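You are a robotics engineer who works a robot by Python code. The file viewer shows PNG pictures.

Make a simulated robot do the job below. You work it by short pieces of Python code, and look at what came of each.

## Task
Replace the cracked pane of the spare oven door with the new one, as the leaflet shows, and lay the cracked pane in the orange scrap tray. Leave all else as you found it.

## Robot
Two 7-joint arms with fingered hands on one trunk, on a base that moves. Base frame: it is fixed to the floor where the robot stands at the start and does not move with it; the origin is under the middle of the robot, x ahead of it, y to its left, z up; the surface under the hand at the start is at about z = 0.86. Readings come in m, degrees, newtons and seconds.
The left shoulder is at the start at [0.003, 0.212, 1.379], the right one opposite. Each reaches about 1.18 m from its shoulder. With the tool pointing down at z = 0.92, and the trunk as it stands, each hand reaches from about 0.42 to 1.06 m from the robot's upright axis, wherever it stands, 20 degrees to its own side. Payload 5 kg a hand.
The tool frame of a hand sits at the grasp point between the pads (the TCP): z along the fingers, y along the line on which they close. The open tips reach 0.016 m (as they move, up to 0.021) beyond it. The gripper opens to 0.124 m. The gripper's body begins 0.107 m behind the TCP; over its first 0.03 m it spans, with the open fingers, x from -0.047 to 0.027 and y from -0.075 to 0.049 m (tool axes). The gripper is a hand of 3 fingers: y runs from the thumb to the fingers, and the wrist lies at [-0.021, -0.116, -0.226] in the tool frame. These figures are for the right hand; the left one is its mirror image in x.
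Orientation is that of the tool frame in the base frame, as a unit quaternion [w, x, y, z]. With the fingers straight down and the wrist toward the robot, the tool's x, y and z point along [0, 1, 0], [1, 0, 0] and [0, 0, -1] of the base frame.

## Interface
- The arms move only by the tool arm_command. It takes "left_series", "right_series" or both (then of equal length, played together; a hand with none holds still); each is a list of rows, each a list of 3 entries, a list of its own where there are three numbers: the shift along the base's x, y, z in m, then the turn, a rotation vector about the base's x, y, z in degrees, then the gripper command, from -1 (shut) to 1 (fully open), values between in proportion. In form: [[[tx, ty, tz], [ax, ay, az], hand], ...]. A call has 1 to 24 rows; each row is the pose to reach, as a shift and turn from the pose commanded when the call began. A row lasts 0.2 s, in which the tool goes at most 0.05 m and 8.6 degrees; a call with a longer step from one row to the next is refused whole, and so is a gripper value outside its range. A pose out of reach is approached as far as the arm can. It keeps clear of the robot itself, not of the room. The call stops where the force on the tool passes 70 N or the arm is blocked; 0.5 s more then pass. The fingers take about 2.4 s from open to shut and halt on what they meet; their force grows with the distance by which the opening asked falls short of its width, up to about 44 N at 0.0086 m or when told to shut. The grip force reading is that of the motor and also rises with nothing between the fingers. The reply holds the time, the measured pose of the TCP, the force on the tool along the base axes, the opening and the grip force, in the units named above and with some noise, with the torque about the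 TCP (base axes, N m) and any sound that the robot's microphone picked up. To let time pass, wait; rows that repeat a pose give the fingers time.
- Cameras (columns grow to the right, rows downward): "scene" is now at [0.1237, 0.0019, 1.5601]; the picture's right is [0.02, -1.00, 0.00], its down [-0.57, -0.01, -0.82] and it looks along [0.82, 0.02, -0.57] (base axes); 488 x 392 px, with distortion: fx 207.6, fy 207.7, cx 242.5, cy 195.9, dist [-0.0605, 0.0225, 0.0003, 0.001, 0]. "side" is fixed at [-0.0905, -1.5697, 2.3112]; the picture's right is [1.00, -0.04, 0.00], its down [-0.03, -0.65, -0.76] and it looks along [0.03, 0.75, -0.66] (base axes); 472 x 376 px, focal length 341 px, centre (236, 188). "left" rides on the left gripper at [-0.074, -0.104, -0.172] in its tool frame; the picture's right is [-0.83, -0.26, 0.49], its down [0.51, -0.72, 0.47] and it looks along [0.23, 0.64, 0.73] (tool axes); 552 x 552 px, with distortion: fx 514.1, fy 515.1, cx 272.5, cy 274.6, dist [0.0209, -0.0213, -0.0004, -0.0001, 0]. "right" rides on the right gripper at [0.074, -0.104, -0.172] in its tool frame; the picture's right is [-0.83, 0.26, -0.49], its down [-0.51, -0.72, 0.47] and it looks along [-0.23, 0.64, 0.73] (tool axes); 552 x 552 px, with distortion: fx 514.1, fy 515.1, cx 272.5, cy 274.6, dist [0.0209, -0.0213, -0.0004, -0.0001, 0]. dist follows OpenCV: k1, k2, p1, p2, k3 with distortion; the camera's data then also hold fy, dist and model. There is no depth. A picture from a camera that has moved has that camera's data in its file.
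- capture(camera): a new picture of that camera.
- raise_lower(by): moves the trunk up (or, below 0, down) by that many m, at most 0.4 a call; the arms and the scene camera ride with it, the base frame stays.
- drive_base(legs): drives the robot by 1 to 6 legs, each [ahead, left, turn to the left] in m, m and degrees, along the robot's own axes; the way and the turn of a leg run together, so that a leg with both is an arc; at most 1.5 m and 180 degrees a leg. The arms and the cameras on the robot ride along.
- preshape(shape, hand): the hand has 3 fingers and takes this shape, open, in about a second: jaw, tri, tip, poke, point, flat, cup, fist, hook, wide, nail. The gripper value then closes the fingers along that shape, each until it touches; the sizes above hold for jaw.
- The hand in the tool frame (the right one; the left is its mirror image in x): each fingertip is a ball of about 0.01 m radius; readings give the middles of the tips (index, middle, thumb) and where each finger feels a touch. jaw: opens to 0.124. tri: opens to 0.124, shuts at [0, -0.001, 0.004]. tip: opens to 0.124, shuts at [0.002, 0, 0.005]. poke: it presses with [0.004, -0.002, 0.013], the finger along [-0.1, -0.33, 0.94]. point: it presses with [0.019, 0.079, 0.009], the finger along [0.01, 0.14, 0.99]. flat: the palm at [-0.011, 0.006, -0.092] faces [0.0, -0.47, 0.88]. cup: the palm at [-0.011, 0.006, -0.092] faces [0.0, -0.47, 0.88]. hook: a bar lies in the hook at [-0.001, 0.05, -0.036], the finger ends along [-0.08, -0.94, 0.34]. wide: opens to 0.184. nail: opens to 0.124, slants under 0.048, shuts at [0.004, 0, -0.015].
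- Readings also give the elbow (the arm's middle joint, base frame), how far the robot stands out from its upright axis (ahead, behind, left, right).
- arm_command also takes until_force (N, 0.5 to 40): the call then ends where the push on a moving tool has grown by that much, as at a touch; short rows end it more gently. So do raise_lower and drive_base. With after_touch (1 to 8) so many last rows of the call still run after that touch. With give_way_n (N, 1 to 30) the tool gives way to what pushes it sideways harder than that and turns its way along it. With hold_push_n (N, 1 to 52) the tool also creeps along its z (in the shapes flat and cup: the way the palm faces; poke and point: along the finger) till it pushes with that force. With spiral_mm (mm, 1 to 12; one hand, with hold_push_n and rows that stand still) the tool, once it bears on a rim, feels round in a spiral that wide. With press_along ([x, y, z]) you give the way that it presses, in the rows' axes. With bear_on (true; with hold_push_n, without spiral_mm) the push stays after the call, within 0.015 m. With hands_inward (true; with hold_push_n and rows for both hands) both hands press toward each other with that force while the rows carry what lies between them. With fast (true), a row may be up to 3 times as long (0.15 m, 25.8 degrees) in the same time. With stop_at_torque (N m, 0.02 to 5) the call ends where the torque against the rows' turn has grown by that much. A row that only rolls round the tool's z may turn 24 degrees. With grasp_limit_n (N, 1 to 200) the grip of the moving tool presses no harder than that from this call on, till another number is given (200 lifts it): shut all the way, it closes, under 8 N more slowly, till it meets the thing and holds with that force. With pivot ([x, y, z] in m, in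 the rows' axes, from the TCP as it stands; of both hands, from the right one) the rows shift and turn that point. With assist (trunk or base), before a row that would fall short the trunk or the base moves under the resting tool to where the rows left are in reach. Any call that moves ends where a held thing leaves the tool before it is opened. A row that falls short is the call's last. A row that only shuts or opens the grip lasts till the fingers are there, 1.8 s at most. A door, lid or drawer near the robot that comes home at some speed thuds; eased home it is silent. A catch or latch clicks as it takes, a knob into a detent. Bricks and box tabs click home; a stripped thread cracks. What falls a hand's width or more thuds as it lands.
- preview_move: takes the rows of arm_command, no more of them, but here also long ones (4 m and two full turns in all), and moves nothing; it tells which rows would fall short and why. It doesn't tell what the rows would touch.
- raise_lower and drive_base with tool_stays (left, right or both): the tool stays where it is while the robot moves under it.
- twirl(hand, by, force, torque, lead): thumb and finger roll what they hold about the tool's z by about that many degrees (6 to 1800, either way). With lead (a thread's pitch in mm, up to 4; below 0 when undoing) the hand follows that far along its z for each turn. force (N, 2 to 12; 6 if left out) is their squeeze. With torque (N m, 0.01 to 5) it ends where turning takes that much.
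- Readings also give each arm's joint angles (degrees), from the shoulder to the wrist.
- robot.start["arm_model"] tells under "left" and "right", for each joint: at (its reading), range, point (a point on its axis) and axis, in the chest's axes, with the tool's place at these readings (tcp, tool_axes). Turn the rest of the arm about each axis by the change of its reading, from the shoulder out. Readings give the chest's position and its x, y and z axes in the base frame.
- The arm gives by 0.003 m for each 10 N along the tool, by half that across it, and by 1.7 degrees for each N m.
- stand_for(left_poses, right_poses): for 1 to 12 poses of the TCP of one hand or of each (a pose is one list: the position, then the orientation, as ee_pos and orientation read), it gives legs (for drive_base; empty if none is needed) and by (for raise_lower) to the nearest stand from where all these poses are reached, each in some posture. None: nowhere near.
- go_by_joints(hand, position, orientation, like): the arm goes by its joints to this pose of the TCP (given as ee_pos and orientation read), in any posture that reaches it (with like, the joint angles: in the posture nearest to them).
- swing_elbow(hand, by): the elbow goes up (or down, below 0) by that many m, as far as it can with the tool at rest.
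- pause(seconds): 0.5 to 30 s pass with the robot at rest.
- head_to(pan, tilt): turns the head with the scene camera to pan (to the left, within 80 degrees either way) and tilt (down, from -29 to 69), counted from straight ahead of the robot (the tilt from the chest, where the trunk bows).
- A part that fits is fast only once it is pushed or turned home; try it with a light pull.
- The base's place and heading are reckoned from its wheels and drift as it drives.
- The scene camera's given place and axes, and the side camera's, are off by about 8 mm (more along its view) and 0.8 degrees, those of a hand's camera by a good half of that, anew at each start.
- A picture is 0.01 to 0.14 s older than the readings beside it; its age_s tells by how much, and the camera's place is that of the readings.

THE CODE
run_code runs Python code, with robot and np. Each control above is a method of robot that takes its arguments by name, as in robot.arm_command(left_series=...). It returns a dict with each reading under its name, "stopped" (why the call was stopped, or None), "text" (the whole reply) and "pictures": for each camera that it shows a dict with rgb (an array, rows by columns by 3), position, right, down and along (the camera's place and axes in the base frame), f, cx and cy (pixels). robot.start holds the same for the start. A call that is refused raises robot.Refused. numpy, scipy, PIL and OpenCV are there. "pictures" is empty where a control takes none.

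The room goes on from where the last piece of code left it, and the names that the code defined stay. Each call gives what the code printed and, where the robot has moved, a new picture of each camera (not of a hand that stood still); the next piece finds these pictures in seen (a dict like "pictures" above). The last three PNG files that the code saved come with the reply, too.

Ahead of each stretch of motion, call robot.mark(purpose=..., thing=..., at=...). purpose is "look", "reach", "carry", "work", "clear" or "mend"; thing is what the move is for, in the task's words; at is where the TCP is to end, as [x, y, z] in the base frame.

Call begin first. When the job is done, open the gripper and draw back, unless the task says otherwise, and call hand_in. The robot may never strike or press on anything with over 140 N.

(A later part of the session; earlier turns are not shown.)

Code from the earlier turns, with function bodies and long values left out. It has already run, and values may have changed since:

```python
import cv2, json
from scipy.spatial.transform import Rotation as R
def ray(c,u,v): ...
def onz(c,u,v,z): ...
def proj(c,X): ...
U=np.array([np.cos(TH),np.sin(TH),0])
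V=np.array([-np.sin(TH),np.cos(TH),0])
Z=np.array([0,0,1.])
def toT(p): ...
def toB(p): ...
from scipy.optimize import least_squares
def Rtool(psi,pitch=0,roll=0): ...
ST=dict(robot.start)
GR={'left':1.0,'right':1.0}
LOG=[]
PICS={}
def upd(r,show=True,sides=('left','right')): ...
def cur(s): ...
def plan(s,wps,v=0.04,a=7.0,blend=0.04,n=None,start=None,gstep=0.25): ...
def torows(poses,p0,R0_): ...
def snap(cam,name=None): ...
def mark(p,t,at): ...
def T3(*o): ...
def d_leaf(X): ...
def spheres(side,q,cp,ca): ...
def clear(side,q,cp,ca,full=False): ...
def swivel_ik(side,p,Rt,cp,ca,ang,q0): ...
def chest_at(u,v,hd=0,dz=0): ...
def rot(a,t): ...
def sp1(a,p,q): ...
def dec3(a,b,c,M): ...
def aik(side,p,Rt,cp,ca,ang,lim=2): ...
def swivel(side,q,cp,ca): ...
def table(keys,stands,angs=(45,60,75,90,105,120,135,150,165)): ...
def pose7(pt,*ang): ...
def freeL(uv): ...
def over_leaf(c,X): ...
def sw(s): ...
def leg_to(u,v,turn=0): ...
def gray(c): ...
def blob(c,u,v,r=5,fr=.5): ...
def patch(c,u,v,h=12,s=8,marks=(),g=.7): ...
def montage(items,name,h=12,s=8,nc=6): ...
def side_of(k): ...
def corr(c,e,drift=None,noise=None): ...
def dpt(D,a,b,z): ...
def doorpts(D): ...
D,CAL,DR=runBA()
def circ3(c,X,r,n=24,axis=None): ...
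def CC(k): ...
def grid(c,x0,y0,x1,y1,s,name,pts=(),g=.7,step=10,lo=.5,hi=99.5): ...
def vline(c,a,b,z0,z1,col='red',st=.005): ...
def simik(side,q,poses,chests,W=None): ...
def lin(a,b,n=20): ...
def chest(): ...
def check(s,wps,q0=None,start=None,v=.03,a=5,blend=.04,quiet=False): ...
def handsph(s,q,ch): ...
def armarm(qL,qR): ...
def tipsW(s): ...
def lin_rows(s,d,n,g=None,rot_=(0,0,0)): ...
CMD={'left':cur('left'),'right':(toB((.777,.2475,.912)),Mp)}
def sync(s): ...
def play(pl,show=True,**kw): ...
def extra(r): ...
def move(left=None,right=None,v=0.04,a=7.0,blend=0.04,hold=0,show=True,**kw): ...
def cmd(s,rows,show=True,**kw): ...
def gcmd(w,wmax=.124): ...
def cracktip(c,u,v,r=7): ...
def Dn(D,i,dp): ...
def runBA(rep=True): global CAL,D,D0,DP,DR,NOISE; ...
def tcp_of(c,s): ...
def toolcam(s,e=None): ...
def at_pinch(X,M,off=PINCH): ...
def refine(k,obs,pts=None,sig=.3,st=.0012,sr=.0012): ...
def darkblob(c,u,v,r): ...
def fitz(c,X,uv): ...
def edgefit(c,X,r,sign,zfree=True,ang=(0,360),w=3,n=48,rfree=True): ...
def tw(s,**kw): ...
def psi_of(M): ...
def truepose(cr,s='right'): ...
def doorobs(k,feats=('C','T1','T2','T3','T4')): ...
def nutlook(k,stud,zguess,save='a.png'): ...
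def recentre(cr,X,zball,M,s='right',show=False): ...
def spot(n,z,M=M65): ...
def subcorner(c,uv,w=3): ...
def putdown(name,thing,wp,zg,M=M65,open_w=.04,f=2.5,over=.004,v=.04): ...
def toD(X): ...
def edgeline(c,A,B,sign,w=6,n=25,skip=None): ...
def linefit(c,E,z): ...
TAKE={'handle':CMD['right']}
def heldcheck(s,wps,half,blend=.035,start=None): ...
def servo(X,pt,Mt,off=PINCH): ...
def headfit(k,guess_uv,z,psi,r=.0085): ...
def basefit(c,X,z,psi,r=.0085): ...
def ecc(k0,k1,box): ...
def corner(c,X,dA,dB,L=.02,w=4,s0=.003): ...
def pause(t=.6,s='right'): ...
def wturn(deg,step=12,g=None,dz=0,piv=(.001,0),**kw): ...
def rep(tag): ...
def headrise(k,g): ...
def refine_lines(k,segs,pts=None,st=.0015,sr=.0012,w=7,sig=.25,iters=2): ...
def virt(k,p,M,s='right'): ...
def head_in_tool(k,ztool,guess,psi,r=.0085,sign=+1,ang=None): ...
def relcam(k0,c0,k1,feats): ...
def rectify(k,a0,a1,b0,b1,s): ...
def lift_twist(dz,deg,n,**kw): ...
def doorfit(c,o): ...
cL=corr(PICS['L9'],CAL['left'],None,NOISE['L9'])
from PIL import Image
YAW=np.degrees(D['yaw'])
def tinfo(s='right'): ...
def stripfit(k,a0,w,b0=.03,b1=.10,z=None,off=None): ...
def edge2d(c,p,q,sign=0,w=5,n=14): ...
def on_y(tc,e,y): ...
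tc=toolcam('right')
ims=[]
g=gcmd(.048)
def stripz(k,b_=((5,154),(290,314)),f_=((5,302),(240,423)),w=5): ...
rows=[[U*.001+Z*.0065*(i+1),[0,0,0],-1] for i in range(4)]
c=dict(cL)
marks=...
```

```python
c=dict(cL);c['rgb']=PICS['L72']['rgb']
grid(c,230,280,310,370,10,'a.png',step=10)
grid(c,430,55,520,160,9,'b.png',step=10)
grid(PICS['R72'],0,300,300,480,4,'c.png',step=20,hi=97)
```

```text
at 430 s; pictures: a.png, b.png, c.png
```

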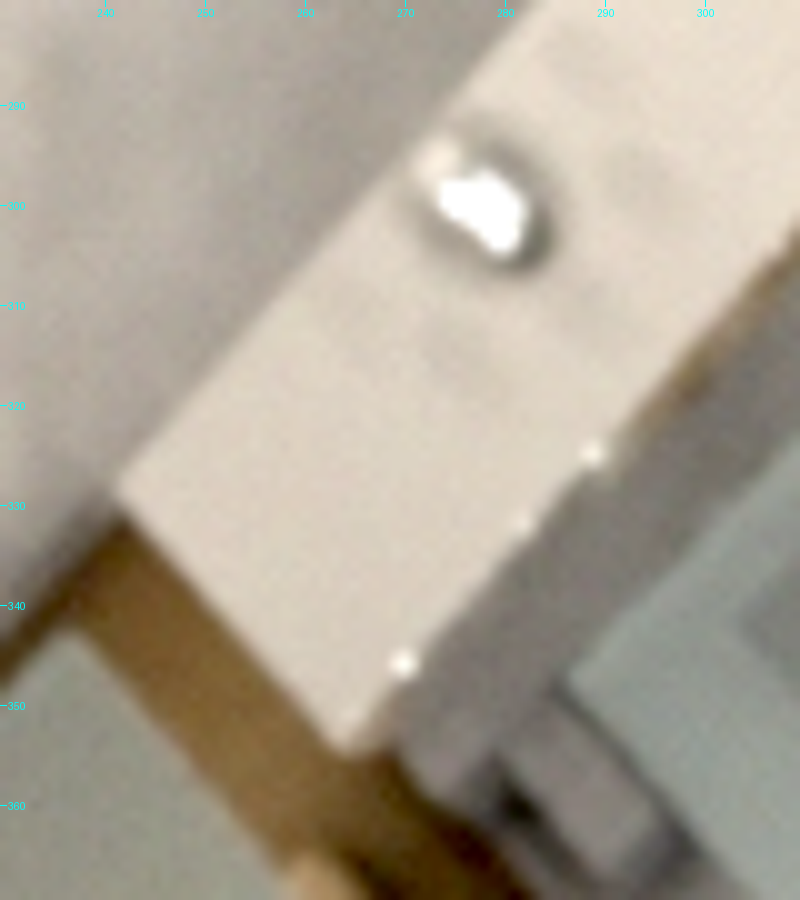

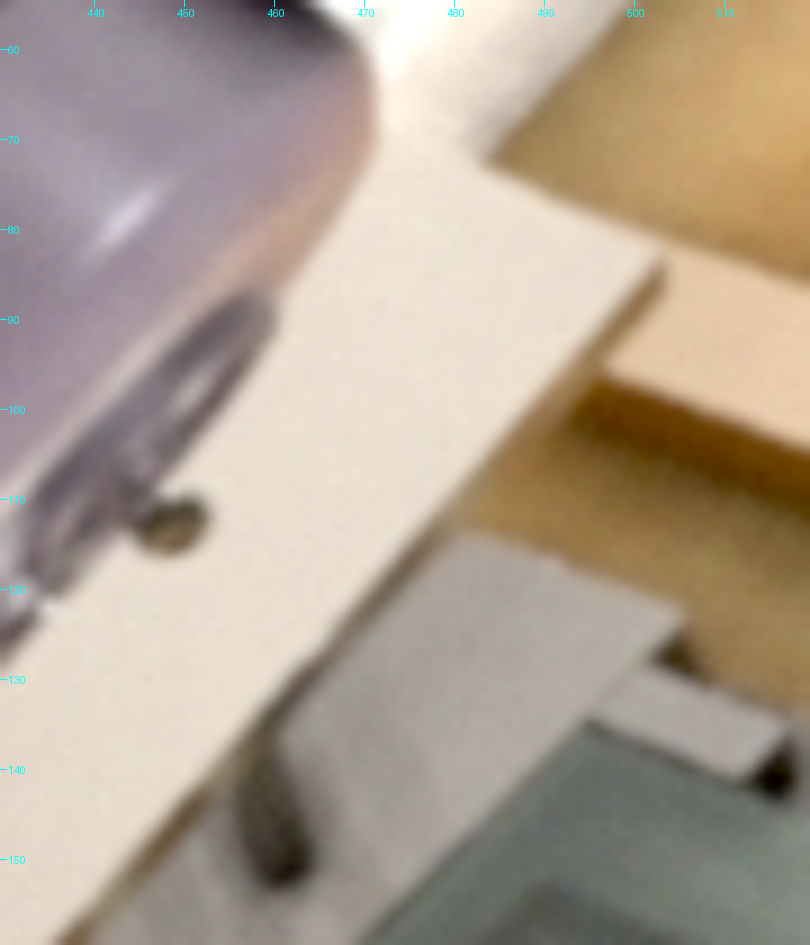

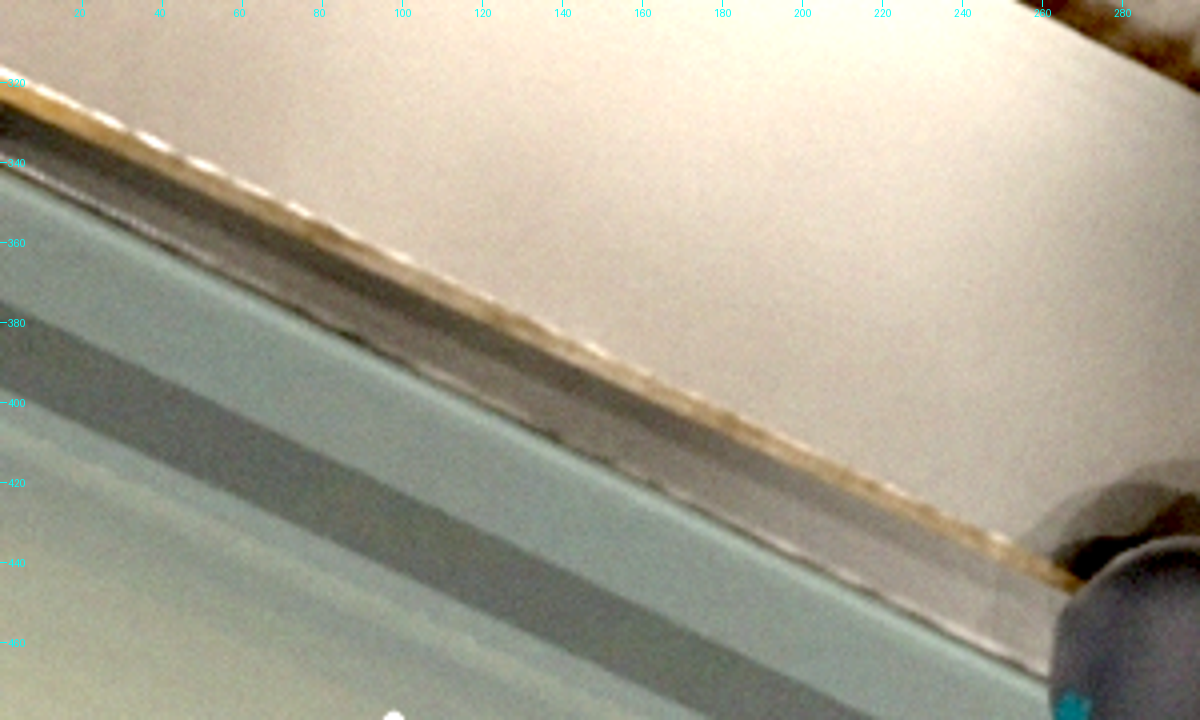

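```python
def strip_pts(x,P):
    Rm=R.from_rotvec(x[3:]).as_matrix();return [dpt(D,*(x[:3]+Rm@np.array(p))) for p in P]
SW=.0452
def fit72():
    cr=CC('R72');Eb=edge2d(PICS['R72'],(5,173),(290,318),sign=-1,w=3)
    Ef=np.array([(0,316.8),(78,352),(146,385),(220,420.5),(250,434.5)])
    def f(x):
        P=strip_pts(x,[(.0189,.195,0),(.0189-SW,.195,0),(.0189-SW,-.195,0),(0,-.14,0),(0,.14,0),(.0189,-.195,0)])
        r=list(((proj(c,P[:5])-np.array([(240.6,328.3),(263.8,355),(503,82.5),(448.3,112.6),(279.6,301.7)]))/np.array([[.5],[.5],[.5],[.4],[1.]])).ravel())
        for (A,B),E in(((P[0],P[5]),Eb[::3]),((P[1],P[2]),Ef)):
            n=np.cross(A-cr['position'],B-cr['position']);n/=np.linalg.norm(n);r+=[ray(cr,*e)[1]@n*514/3 for e in E]
        h=[toD(P[3]),toD(P[4])];r+=[h[0][0]/.0008,h[1][0]/.0008,(h[1][1]-.14)/.0008]
        return r
    s=least_squares(f,[0,0,.936,-.09,-.15,0],x_scale=.01);print(s.x.round(4),np.degrees(s.x[3:]).round(1),np.abs(s.fun).max())
    p,M=cur('right')
    print([(M.T@(X-p)*1000).round(1) for X in strip_pts(s.x,[(.0189,0,0),(.0189-SW,0,0)])])
fit72()
for k in('R66','R67','R68','R71','R72'):
    grid(PICS[k],215,405,295,465,5,'t.png',step=20);ims=(ims if k!='R66' else [])+[np.array(Image.open('t.png'))]
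Image.fromarray(np.vstack([np.hstack(ims[:3]),np.hstack(ims[3:]+[ims[0]*0])])).save('a.png')
```

```text
[-0.0017  0.0013  0.9396 -0.0875 -0.1663  0.0062] [-5.  -9.5  0.4] 2.2720054248001533
[array([  2.2,  20.2, -16.1]), array([  1.4, -24.3,  -7.9])]
at 430 s; pictures: t.png, a.png
```

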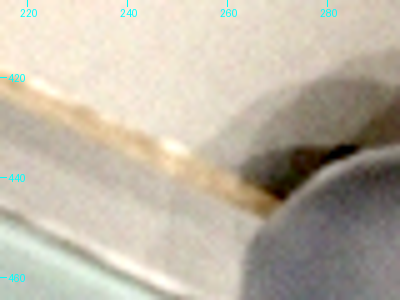

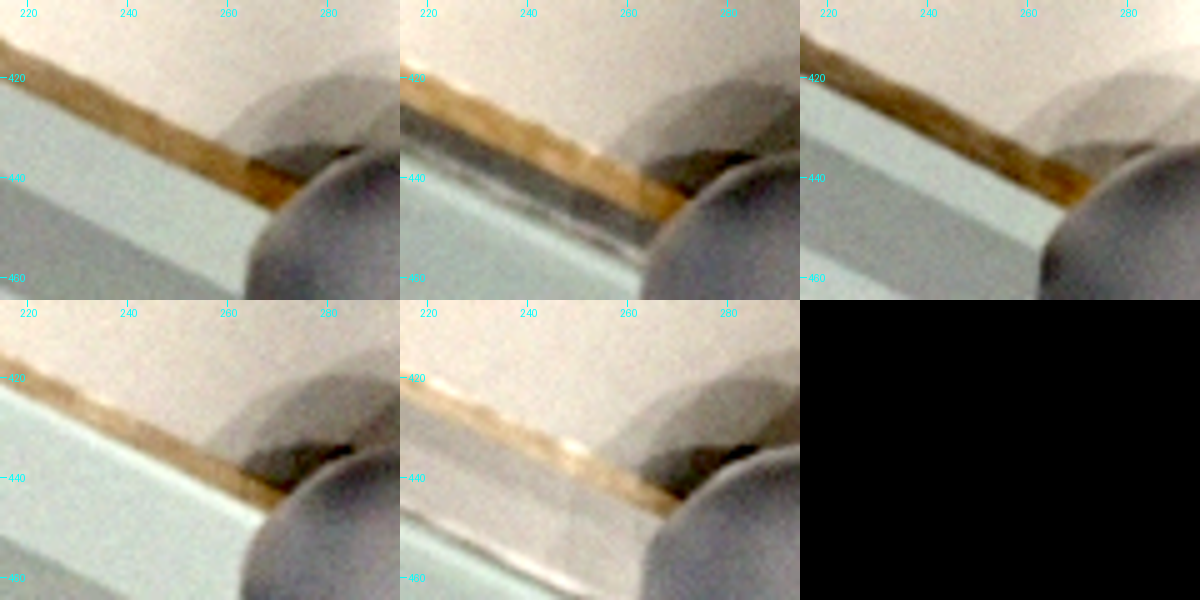

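```python
p0,M0_=CMD['right'];HS=np.array([.002,-.002,-.0085]);Xc=p0+M0_@HS
M1=R.from_rotvec(U*4.5,degrees=True).as_matrix()@M0_@R.from_euler('X',7,degrees=True).as_matrix()
wp=[]
for f,dz in((.5,.008),(1,.018),(1,.042)):
    Mi=R.from_rotvec(R.from_matrix(M1@M0_.T).as_rotvec()*f).as_matrix()@M0_;wp.append((Xc+Z*dz-Mi@HS,Mi,-1))
check('right',wp)
move(right=wp,v=.008,a=2,blend=.004);tinfo()
snap('right','R73');snap('left','L73')
c=dict(cL);c['rgb']=PICS['L73']['rgb']
marks=[(*proj(c,dpt(D,a,b,z))[0],col) for z,col in((.9423,'white'),(.9523,'orange'),(.9623,'red'),(.9723,'yellow'),(.9823,'lime'),(.9923,'cyan')) for a in(D['ub'],D['ub']-D['wr']) for b in(-.194,.196)]
grid(c,205,30,552,400,3,'b.png',marks,step=50)
```

```text
check right {'leaf': (0.081, 'fore'), 'rear': (0.008, 'palm'), 'left': (0.3, 'cam'), 'shelf': (0.167, 'fore')} margin [92.0, 51.0, 60.0, 56.0, 118.0, 36.0, 82.0] swivel 81 q [78.0, 30.0, -84.0, 88.0, 46.0, -79.0, 86.0]
t 432.1 stopped: stopped in row 9 (right hand): the held thing left the tool; the commanded pose is now the measured one {}
  right T [0.9744 0.2428 0.9615] F [ 0.5 -0.6 -0.3] w 0.0126 gf 0.1 q [77.4, 30.3, -83.1, 88.2, 44.8, -78.5, 85.9] elb [ 0.773 -0.222  1.236]
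  tips [[6.6, 14.6, -14.2], [-12.6, -4.0, -56.7], [3.3, -21.1, -16.5]] touch rel None torque [0. 0. 0.]
at 432 s; pictures: scene, right, side, b.png
```

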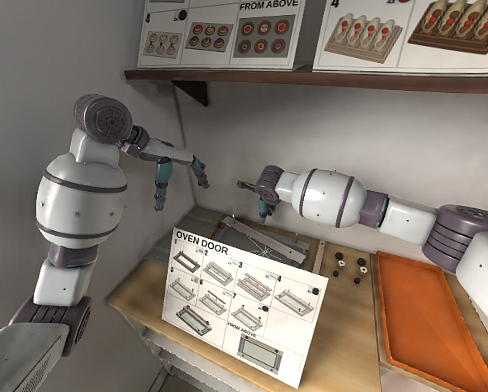

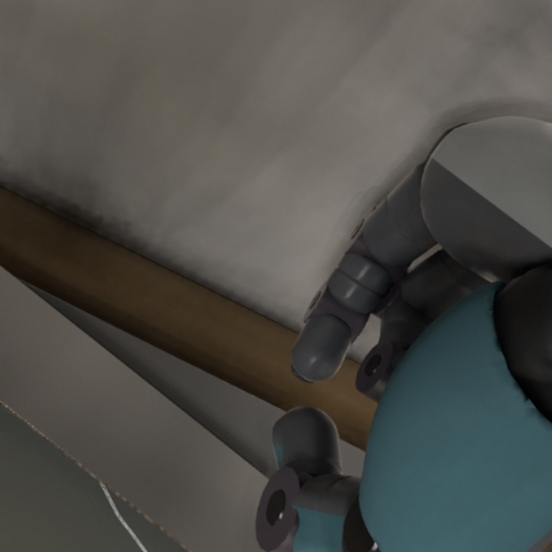

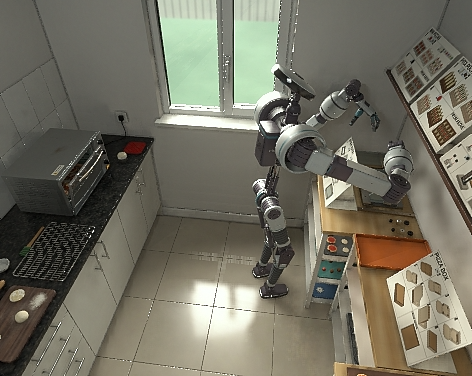

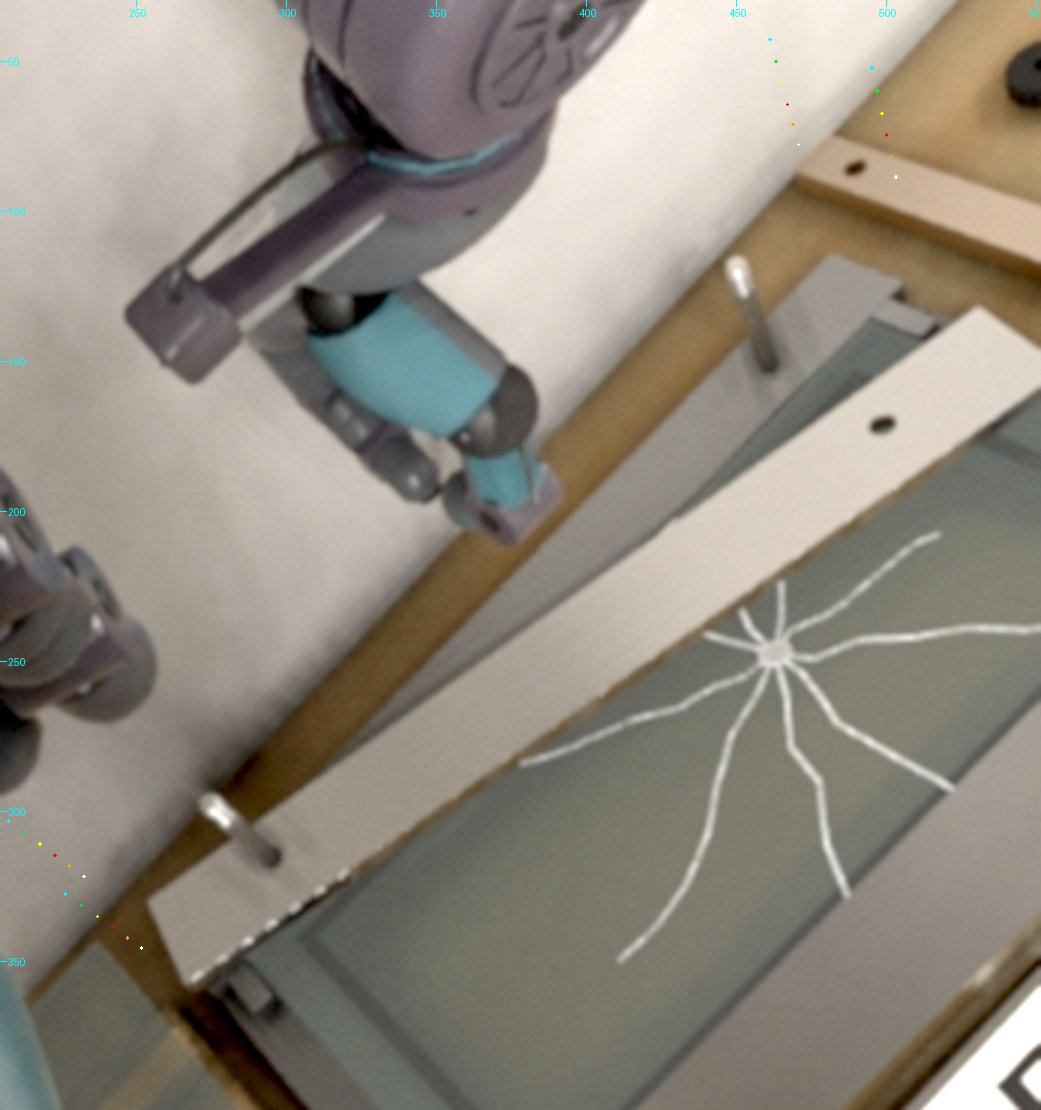

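```python
print(LOG[-1]['text'][:900])
ims=[PICS[k]['rgb'] for k in('R23','R24','Rput_handle')]
Image.fromarray(np.hstack([i[200:552,100:450] for i in ims])).resize((2100,704),Image.BICUBIC).save('a.png')
for k in('R23','R24','Rput_handle'): print(k,PICS[k]['st']['clock'],PICS[k]['st']['right_grip_width'],PICS[k]['st']['right_force'])
print(robot.start['text'][:3000])
```

```text
clock: 432.1
left_ee_pos: [0.7855, 0.2744, 1.2131]
left_orientation: [0.0, 0.867, 0.498, 0.0]
left_force: [0.3, -1.4, -0.1]
left_wrist_torque: [0.0, 0.01, 0.01]
left_grip_width: 0.1238
left_gripper_force: 0.1
left_shape: jaw
left_fingertips: [[-0.0089, 0.0711, 0.0039], [0.016, 0.0722, 0.0051], [-0.0008, -0.072, 0.0016]]
left_joint angles: [48.2, 25.8, -10.0, 119.0, 56.1, -110.7, -0.7]
left_elbow: [0.4604, 0.4466, 1.0731]
right_ee_pos: [1.0018, 0.0699, 0.9615]
right_orientation: [-0.079, 0.77, 0.633, -0.016]
right_force: [0.4, -0.7, -0.3]
right_wrist_torque: [0.0, 0.0, 0.0]
right_grip_width: 0.0126
right_gripper_force: 0.1
right_shape: nail
right_fingertips: [[0.0066, 0.0146, -0.0142], [-0.0126, -0.004, -0.0567], [0.0033, -0.0211, -0.0165]]
right_joint angles: [77.4, 30.3, -83.1, 88.2, 44.8, -78.5, 85.9]
right_elbow: [0.7228, -0.353, 1.2357]
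right joints allow a turn about the tool's z of
R23 196.3 0.0186 [-0.1, -0.1, -0.3]
R24 198.3 0.019 [-1.6, 0.3, -0.9]
Rput_handle 204.0 0.019 [-0.3, -0.2, 0.3]
clock: 0.0
left_ee_pos: [0.6138, 0.3823, 1.1234]
left_orientation: [-0.001, 0.707, 0.707, 0.0]
left_force: [-0.6, -1.0, -0.6]
left_wrist_torque: [0.02, 0.0, 0.01]
left_grip_width: 0.1236
left_gripper_force: 0.1
left_shape: jaw
left_fingertips: [[-0.0089, 0.0711, 0.0039], [0.0165, 0.0707, 0.0047], [-0.0008, -0.072, 0.0016]]
left_joint angles: [32.4, 53.6, -10.6, 118.6, 47.7, -88.9, 28.8]
left_elbow: [0.1603, 0.5929, 1.1334]
right_ee_pos: [0.7521, -0.1467, 1.0929]
right_orientation: [0.001, 0.707, 0.707, 0.001]
right_force: [-1.0, 0.5, -0.5]
right_wrist_torque: [-0.03, 0.0, -0.02]
right_grip_width: 0.1237
right_gripper_force: 0.1
right_shape: jaw
right_fingertips: [[0.0084, 0.0714, 0.0048], [-0.0156, 0.0708, 0.0052], [0.0002, -0.0721, 0.0021]]
right_joint angles: [54.7, 29.3, -37.1, 101.5, 29.9, -92.1, 37.9]
right_elbow: [0.3398, -0.427, 1.111]
trunk travel left (down, up): [-0.563, 0.0]
robot x, y, heading: [0.0015, -0.0025, 0.2]
stands out: [0.848, 0.26, 0.69, 0.521]
chest position: [-0.0171, -0.001, 1.3805]
chest axes: [[0.9931, 0.0, -0.1172], [0.0, 1.0, 0.0], [0.1172, 0.0, 0.9931]]
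head pan, tilt: [1.1, 34.8]
at 432 s; pictures: none, as the robot has not moved
```

```python
Image.fromarray(np.hstack([i[200:552,100:450] for i in ims])).resize((1575,528),Image.BICUBIC).save('a.png')
c=dict(cL);c['rgb']=PICS['L73']['rgb']
for nm,uv,z in(('rail rear R',(481.5,114),.885),('rail front R',(505.5,122.5),.885),('stud base',(461,150),.885),('strip rearR',(530.3,131.5),.8923),('strip rearL',(253.3,330),.8923),('strip frontL',(267,357.5),.8923),('hole R',(498.5,171),.8923)):
    print(nm,toD(onz(c,*uv,z)).round(4))
c['rgb']=PICS['L72']['rgb']
for nm,uv,z in(('rail front R',(505.5,122.5),.885),('pane corner R',(494,134.5),.8847),('stopR in',(512,141.5),.885),('stopR out',(517.5,135.5),.885),('stopR out rear',(502,128),.885),('pane corner L',(286,347.5),.8847),('stopL in',(296,361.5),.885),('stopL out',(290.5,366.5),.885),('stopL out rear',(279,353.5),.885)):
    print(nm,toD(onz(c,*uv,z)).round(4))
```

```text
rail rear R [ 0.0168 -0.1934  0.885 ]
rail front R [-0.0179 -0.1942  0.885 ]
stud base [ 0.0006 -0.1403  0.885 ]
strip rearR [-0.0561 -0.1902  0.8923]
strip rearL [0.0301 0.191  0.8923]
strip frontL [-0.0145  0.1995  0.8923]
hole R [-0.0626 -0.1325  0.8923]
rail front R [-0.0179 -0.1942  0.885 ]
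pane corner R [-0.0179 -0.175   0.8847]
stopR in [-0.0431 -0.1752  0.885 ]
stopR out [-0.0427 -0.1846  0.885 ]
stopR out rear [-0.0198 -0.1861  0.885 ]
pane corner L [-0.0186  0.1756  0.8847]
stopL in [-0.0428  0.1775  0.885 ]
stopL out [-0.0422  0.1861  0.885 ]
stopL out rear [-0.0176  0.1865  0.885 ]
at 432 s; pictures: a.png
```

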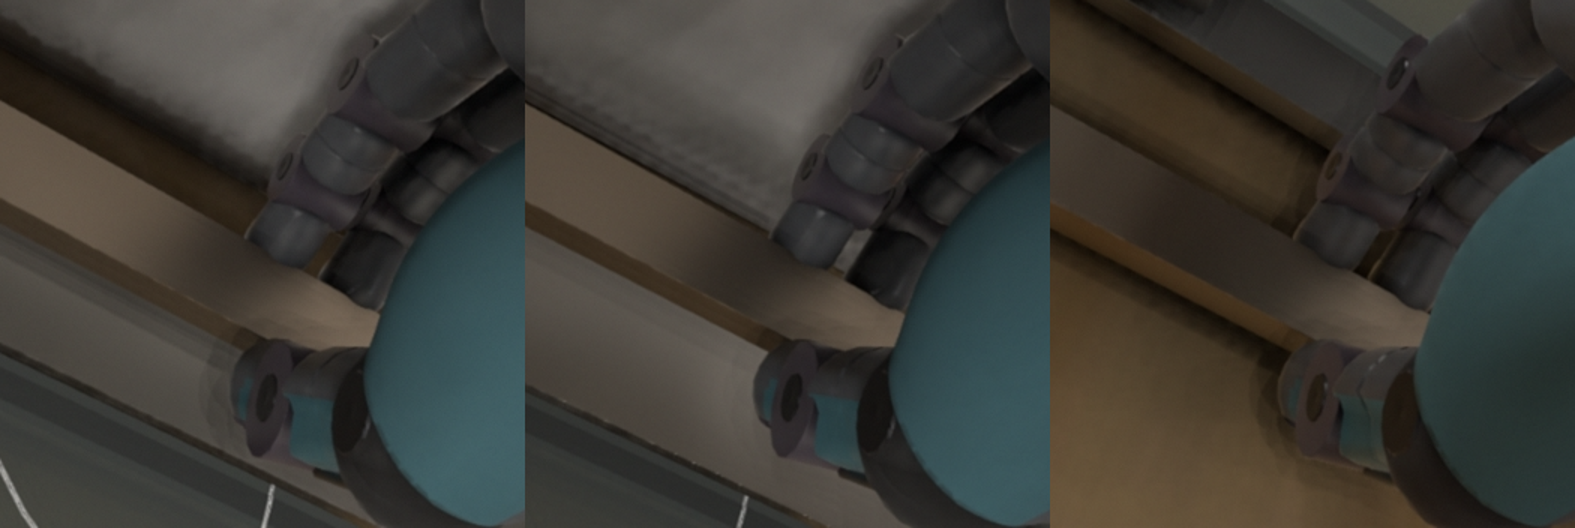

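```python
keys={'Lmid0':('left',(.945,.245,.91),-13),'Lmid-30':('left',(.945,.245,.91),-30),'Lpanemid':('left',(.877,.245,.90),0),
'LendP':('left',(.882,.385,.90),(-90,-15)),'LendP60':('left',(.90,.39,.90),(-60,-15)),'LendF':('left',(.785,.41,.90),(-90,-15)),'LendR':('left',(.98,.40,.90),(-80,-15)),
'RthumbR':('right',(.905,.10,.90),(80,-15)),'RthumbR2':('right',(.99,.10,.97),(80,-15)),'RthumbF':('right',(.775,.09,.90),(90,-15)),'Rmidroll':('right',(.975,.243,.925),(0,0,10)),'Rmidroll-':('right',(.975,.243,.925),(0,0,-10))}
table(keys,[(.23,.019,12)],angs=(15,30,45,60,75,90,105,120,135))
print(toT(Rtool(0,0,10)[:,2]))
c=dict(cL);c['rgb']=PICS['L60']['rgb']
grid(c,190,320,410,552,5,'a.png',step=20)
```

```text
stand 0.23 0.019 12 (15, 30, 45, 60, 75, 90, 105, 120, 135)
  Lmid0     -0.058 -0.061 -0.066 -0.068 -0.053 -0.023  0.006  0.029  0.045
  Lmid-30   -0.069 -0.063 -0.056 -0.062 -0.048 -0.019  0.010  0.034  0.049
  Lpanemid  -0.063 -0.065 -0.067 -0.070 -0.068 -0.052 -0.031 -0.011  0.006
  LendP     -0.028 -0.008  0.012  0.012  0.012  0.013  0.013    -      -  
  LendP60   -0.018  0.009  0.017  0.017  0.009 -0.005 -0.007    -      -  
  LendF        -   -0.013 -0.013 -0.013 -0.014 -0.024 -0.027    -      -  
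  LendR        -      -      -      -      -      -      -      -      -  
  RthumbR    0.086  0.083  0.080  0.079  0.078  0.078  0.084    -      -  
  RthumbR2   0.001 -0.002 -0.004 -0.005 -0.004 -0.002  0.005    -      -  
  RthumbF    0.060  0.060  0.060  0.060  0.060  0.060  0.060    -      -  
  Rmidroll  -0.021 -0.002  0.019  0.019  0.019  0.019  0.019  0.019 -0.009
  Rmidroll- -0.046 -0.008  0.010  0.019  0.019  0.019  0.019  0.019  0.003
[ 0.      0.1736 -0.9848]
at 432 s; pictures: a.png
```

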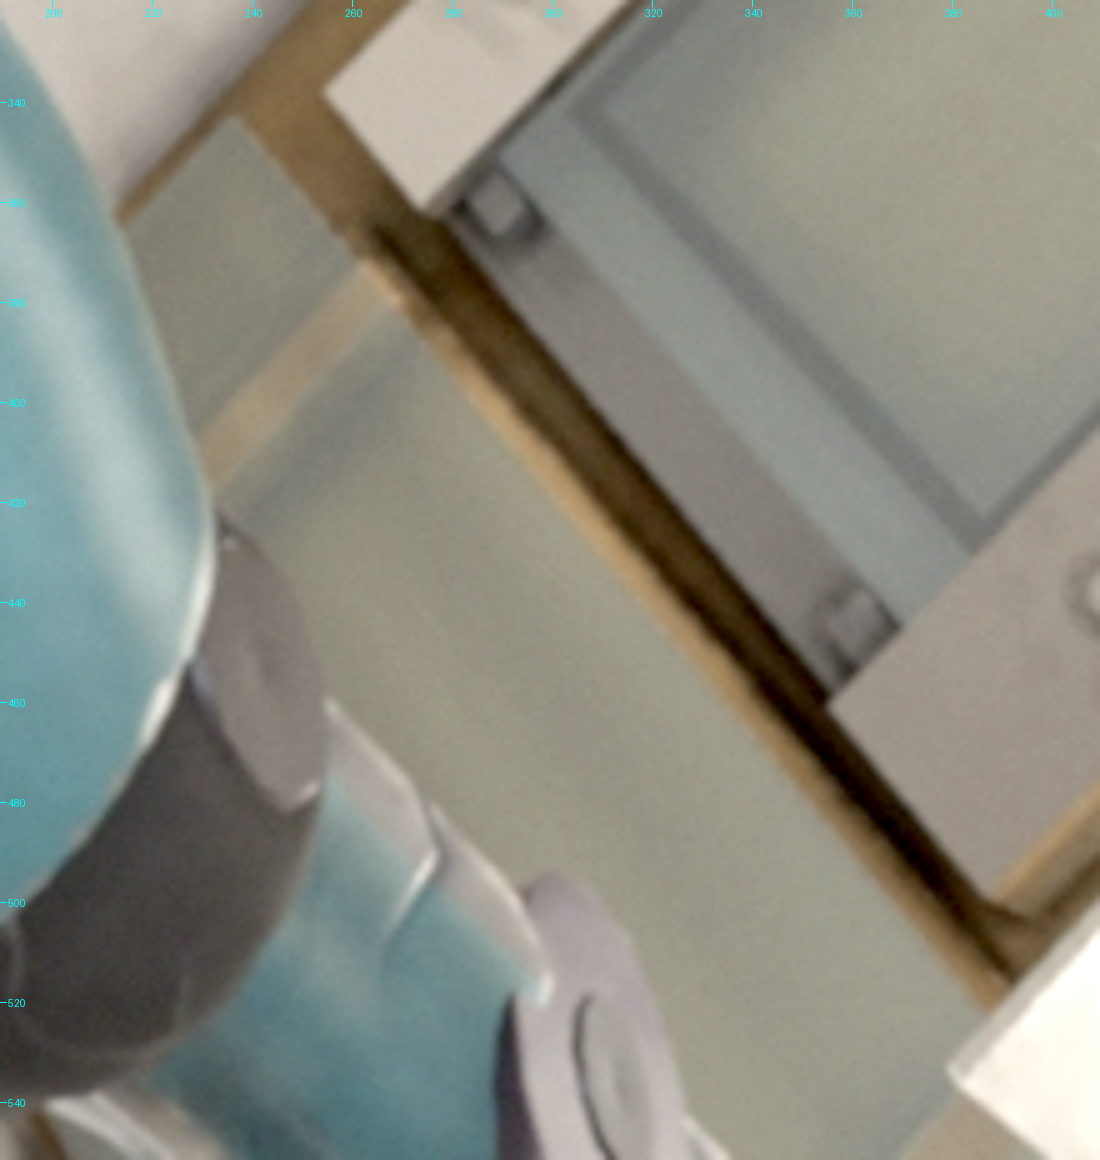

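```python
c=dict(cL);c['rgb']=PICS['L73']['rgb']
print([toT(onz(c,*uv,.887)).round(4) for uv in((236,343),(300,418),(385,523),(213,365))])
grid(c,484,158,514,184,24,'a.png',step=5)
for k in('R46','R47','R48','R51'):
    cc=CC(k);print(k,PICS[k]['st']['clock'],proj(cc,[dpt(D,-.2025,-.14,.8923),dpt(D,-.2025,.14,.8923)]).round())
Image.fromarray(np.vstack([np.hstack([PICS[k]['rgb'] for k in kk]) for kk in(('R47','R48'),('R51','R30'))])).save('b.png')
```

```text
[array([1.0238, 0.4616, 0.887 ]), array([0.8852, 0.4601, 0.887 ]), array([0.7505, 0.4618, 0.887 ]), array([1.0266, 0.5019, 0.887 ])]
R46 363.9 [[275. 405.]
 [503. 217.]]
R47 368.6 [[290. 400.]
 [522. 211.]]
R48 371.7 [[267. 409.]
 [599. 358.]]
R51 389.2 [[ 52470799. -33028360.]
 [      273.       412.]]
at 432 s; pictures: a.png, b.png
```

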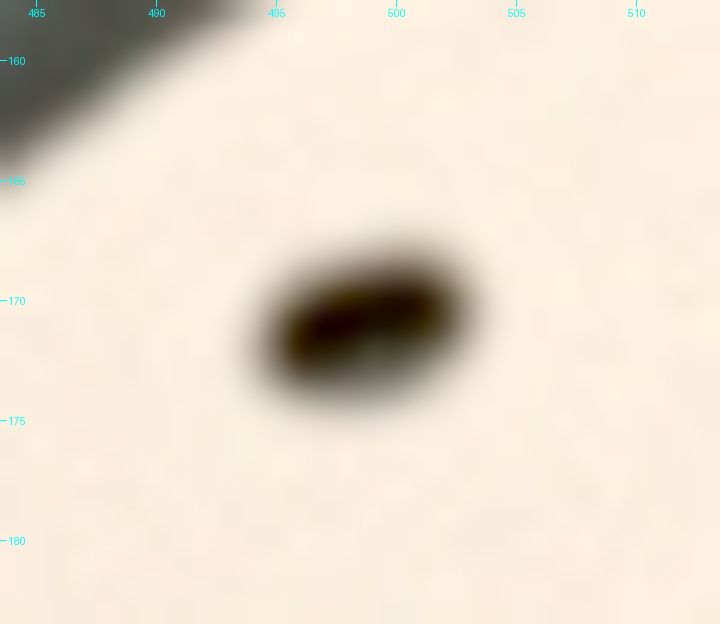

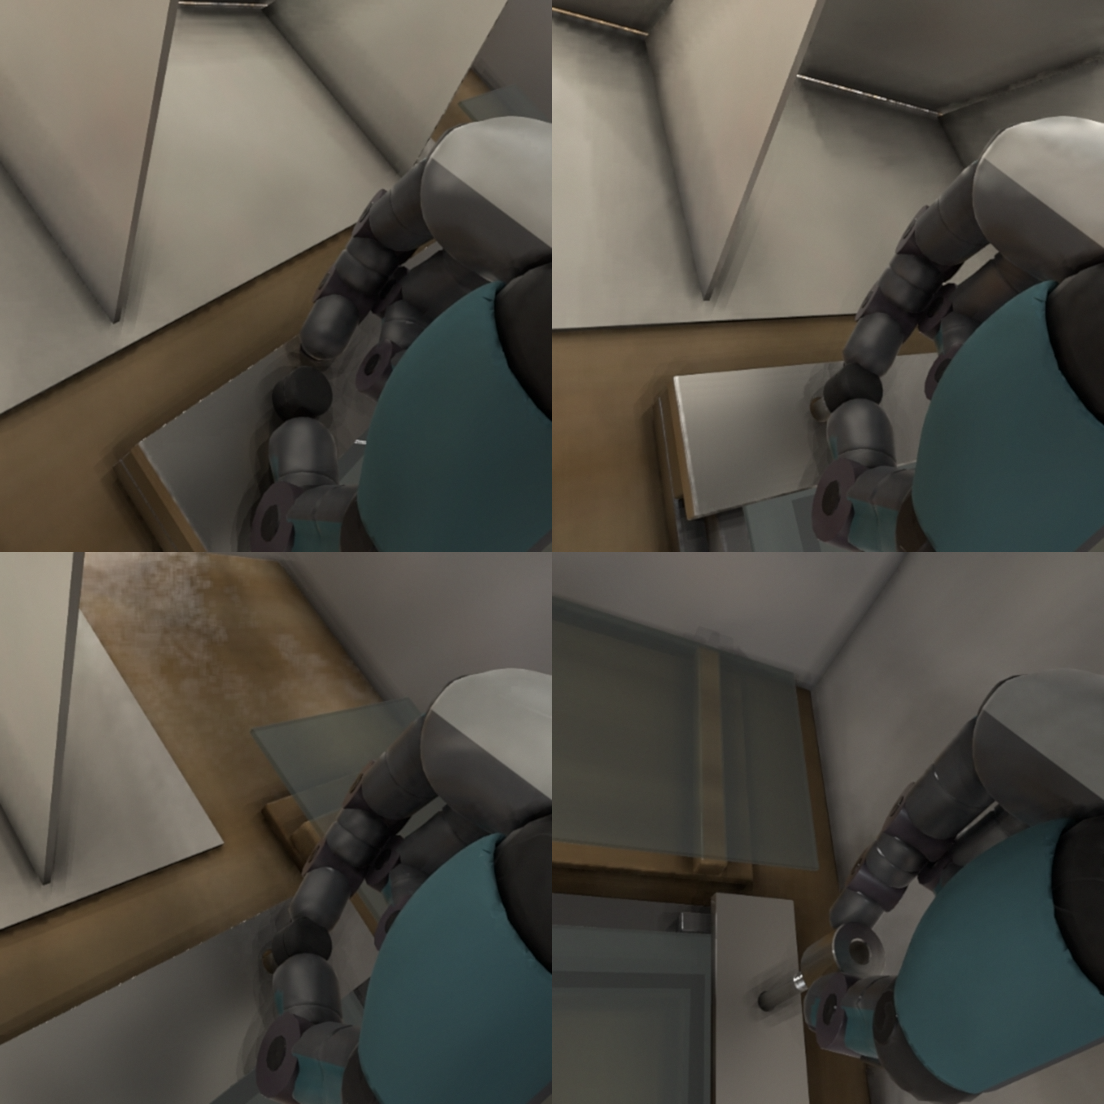

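```python
g=gray(PICS['L73']);yy,xx=np.mgrid[162:181,488:510];w=np.clip((np.median(g[160:183,486:512])-g[162:181,488:510]),0,None)
m=cv2.resize(g[162:181,488:510].astype(np.float32),None,fx=10,fy=10,interpolation=cv2.INTER_CUBIC)
hi=np.median(g[160:183,486:512]);lo=g[162:181,488:510].min()
for f in(.4,.5,.6):
    cn=max(cv2.findContours((m<lo+(hi-lo)*f).astype(np.uint8),cv2.RETR_EXTERNAL,cv2.CHAIN_APPROX_NONE)[0],key=len)[:,0]
    W=np.array([toD(onz(c,488-.45+p[0]/10,162-.45+p[1]/10,.8923))[:2] for p in cn]);print(f,(W.max(0)-W.min(0))*1000,W.mean(0))
cc=CC('R30');grid(cc,195,420,255,470,16,'a.png',step=5)
```

```text
0.4 [7.5846 7.6706] [-0.0629 -0.1324]
0.5 [8.2278 8.3068] [-0.0629 -0.1324]
0.6 [8.9448 8.9685] [-0.0629 -0.1324]
at 432 s; pictures: a.png
```

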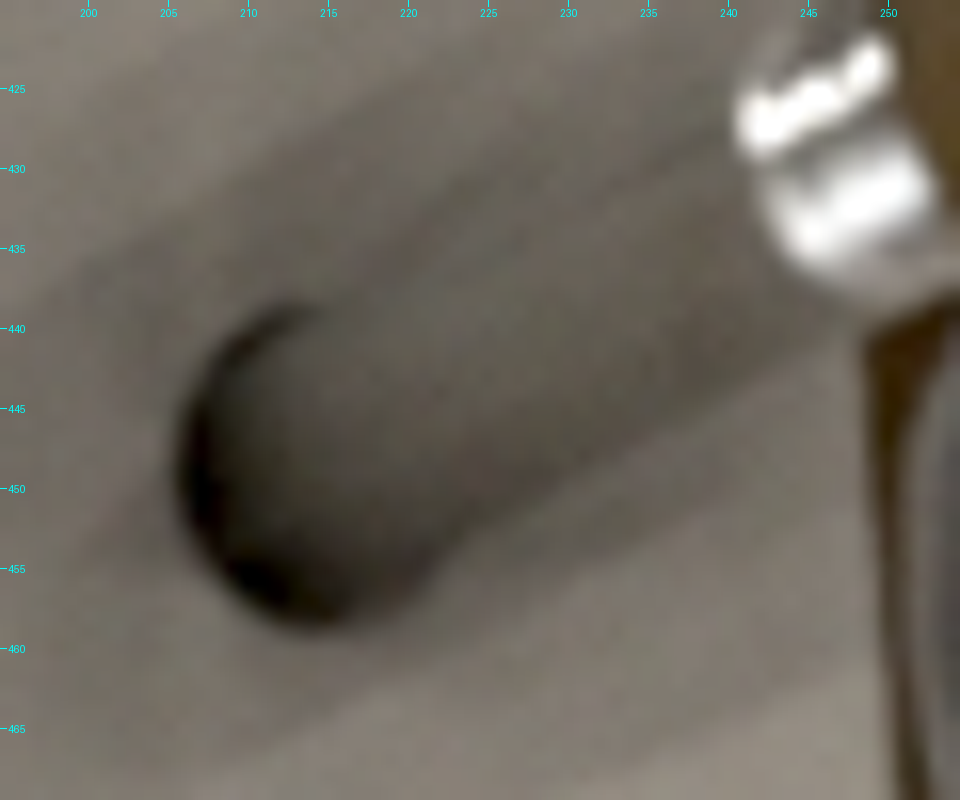

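```python
print(np.linalg.norm(onz(cc,212.5,438.4,.8923)-onz(cc,215,459.2,.8923)))
def Dvec(a,b,z=0): return dpt(D,a,b,z)-dpt(D,0,0,0)
ANG0=np.degrees(np.arctan2(.0629,.2724))
def strip_end(ang,th):
    "bottom edge of the free end, on the strip's middle line; e: level unit vector toward the left stud"
    s_,c_=np.sin(np.radians(ang)),np.cos(np.radians(ang));e=Dvec(s_,c_);n=Dvec(c_,-s_)
    t=np.radians(th);L=.004+.3302*np.cos(t)+.007*np.sin(t)
    return dpt(D,0,.14,.885+.39*np.sin(t))-e*L-n*.0036,e
TH80=np.array([0,-.0515,.0035])
E0,e0=strip_end(ANG0,0);print(toD(E0))
MT=Rtool(90-ANG0+YAW,-14)
def thumb_at(X,M,th=TH80): return X-M@th
X1=E0-e0*.017+Z*.014
mark('mend','rear strip',thumb_at(X1,MT))
w1=[(toB((.935,.19,.985)),Rtool(35,0),GR['right'])]
q1,e1=check('right',w1)
w2=[(thumb_at(X1,MT)+Z*.05,MT,gcmd(.08)),(thumb_at(X1,MT),MT,gcmd(.08))]
check('right',w2,q0=q1,start=e1)
GR['right']=gcmd(.0126)
move(right=[(w1[0][0],w1[0][1],GR['right'])],show=False,grasp_limit_n=200)
upd(robot.preshape(shape='jaw',hand='right'),show=False);GR['right']=1.0
move(right=w2,v=.03,blend=.03)
snap('right','R74');snap('left','L74');print(ST['right_fingertips'],[toD(t).round(4) for t in tipsW('right')])
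cr=CC('R74');SP=lambda ang:[dpt(D,0,.14,.8923)+Dvec(-np.sin(np.radians(ang)),-np.cos(np.radians(ang)))*l+Dvec(np.cos(np.radians(ang)),-np.sin(np.radians(ang)))*w for l,w in((.335,.019),(.335,-.026),(.28,0))]
grid(cr,100,250,420,552,3,'a.png',[tuple(p) for p in proj(cr,SP(ANG0))]+[(*proj(cr,t)[0],'yellow') for t in tipsW('right')],step=20)
```

```text
0.01000457562371827
[-0.0787 -0.1848  0.885 ]
check right {'leaf': (0.098, 'wrist'), 'rear': (0.01, 'palm'), 'left': (0.318, 'cam'), 'shelf': (0.152, 'upper')} margin [91.0, 54.0, 60.0, 41.0, 119.0, 37.0, 88.0] swivel 86 q [79.0, 43.0, -87.0, 103.0, 45.0, -61.0, 57.0]
check right {'leaf': (0.085, 'cam'), 'rear': (0.063, 'palm'), 'left': (0.417, 'palm'), 'shelf': (0.144, 'upper')} margin [88.0, 67.0, 47.0, 36.0, 75.0, 56.0, 117.0] swivel 100 q [78.0, 59.0, -100.0, 102.0, 89.0, -17.0, -18.0]
t 438.1 stopped: None {}
  right T [0.9027 0.0915 0.9152] F [ 0.5 -0.5  0.1] w 0.0786 gf 0.0 q [77.7, 58.6, -99.3, 101.9, 91.4, -17.2, -20.6] elb [ 0.709 -0.443  1.284]
[[0.0081, 0.0493, 0.005], [-0.0159, 0.0493, 0.004], [0.0002, -0.0509, 0.0022]] [array([-0.0685, -0.1043,  0.9226]), array([-0.0451, -0.1098,  0.9235]), array([-0.0823, -0.2014,  0.9005])]
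at 438 s; pictures: scene, right, side, a.png
```

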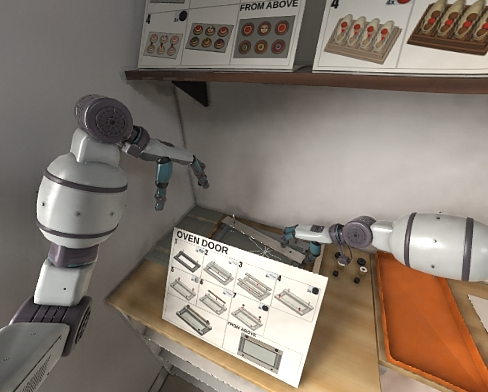

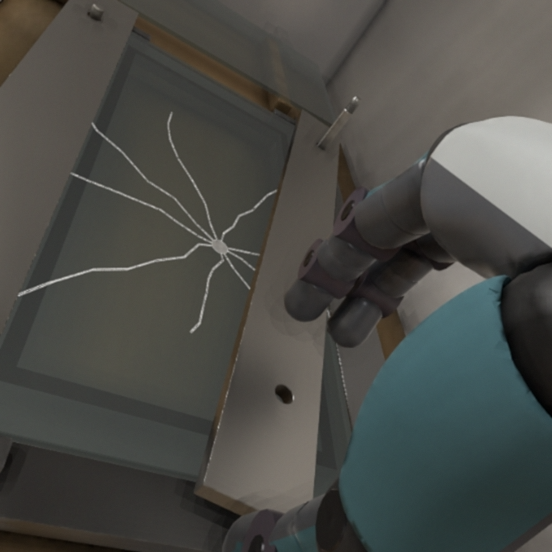

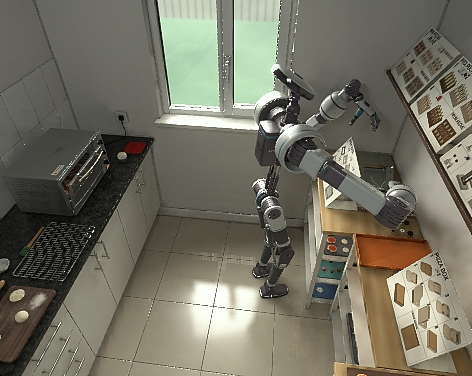

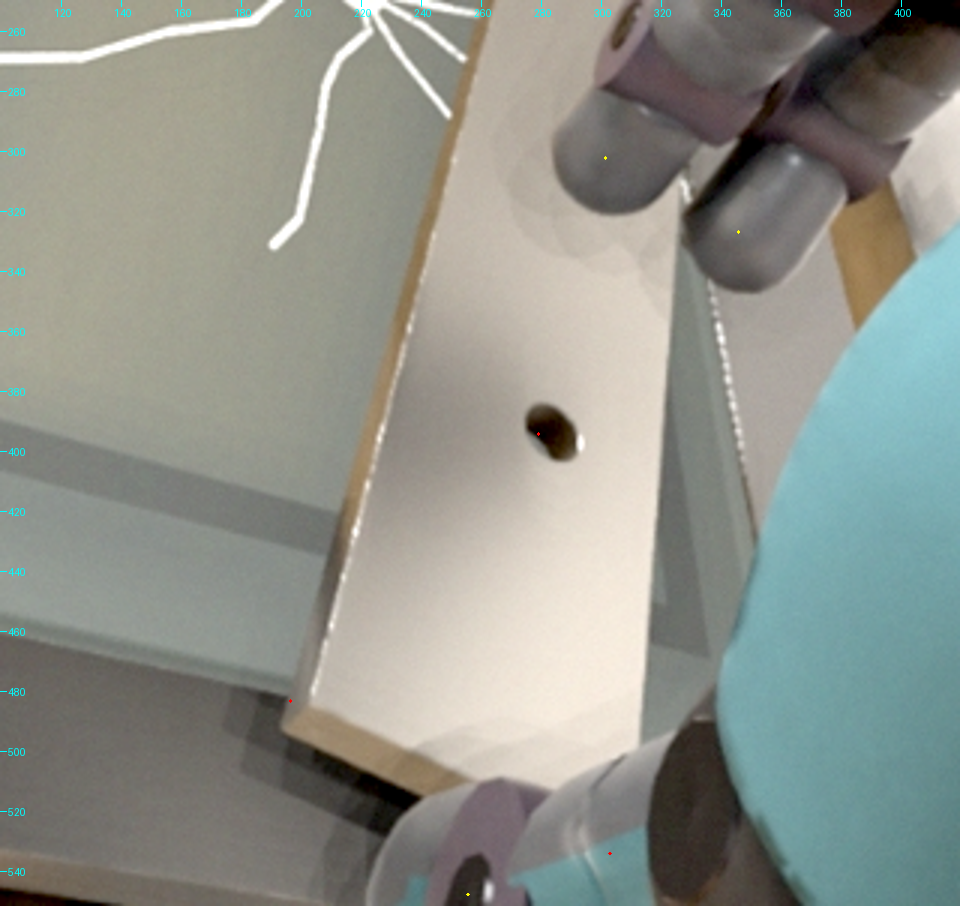

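```python
print(toD(onz(cr,283,393.5,.8923)),toD(onz(cr,203,485.5,.8923)))
r=cmd('right',[[Dvec(.0015,0)*min(1,(i+1)/3)-Z*d,[0,0,0],GR['right']] for i,d in enumerate((.005,.010,.013,.015,.0165))],until_force=2);tinfo()
print([toD(t).round(4) for t in tipsW('right')])
if not r['stopped']:
    r=cmd('right',lin_rows('right',e0*.014,7),until_force=4);tinfo()
    print([toD(t).round(4) for t in tipsW('right')])
snap('right','R75');cr=CC('R75')
grid(cr,100,250,420,552,3,'a.png',[tuple(p) for p in proj(cr,SP(ANG0))]+[(*proj(cr,t)[0],'yellow') for t in tipsW('right')],step=20)
```

```text
[-0.0609 -0.1317  0.8923] [-0.0981 -0.1808  0.8923]
t 439.5 stopped: None {}
  right T [0.9039 0.0918 0.8996] F [0.7 0.1 0. ] w 0.0786 gf 0.1 q [76.1, 57.9, -98.9, 100.4, 92.5, -16.3, -22.6] elb [ 0.709 -0.437  1.274]
  tips [[8.1, 49.3, 5.0], [-15.9, 49.3, 4.0], [0.2, -50.9, 2.2]] touch rel None torque [-0.   -0.03  0.02]
[array([-0.0672, -0.1041,  0.907 ]), array([-0.0439, -0.1096,  0.9079]), array([-0.0812, -0.2011,  0.8849])]
t 441.9 stopped: stopped in row 7 (right hand): the force on the tool changed by as much as was asked; the commanded pose now lies on the row's line, as far along as the tool got {}
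  right T [0.9082 0.0998 0.8998] F [-1.6 -5.3  1.3] w 0.0807 gf 0.0 q [76.5, 56.5, -99.0, 99.5, 91.0, -16.9, -20.6] elb [ 0.714 -0.431  1.274]
  extra {'right_touch': [None, None, [-0.0001, -0.0444, 0.0051]]}
  tips [[8.1, 49.3, 5.0], [-15.9, 49.3, 4.0], [1.0, -52.1, 4.4]] touch rel [None, None, [-1.1, 7.7, 0.7]] torque [-0.07  0.04 -0.01]
[array([-0.0631, -0.0958,  0.9068]), array([-0.0397, -0.1014,  0.9077]), array([-0.0782, -0.1935,  0.8831])]
at 442 s; pictures: scene, right, side, a.png
```

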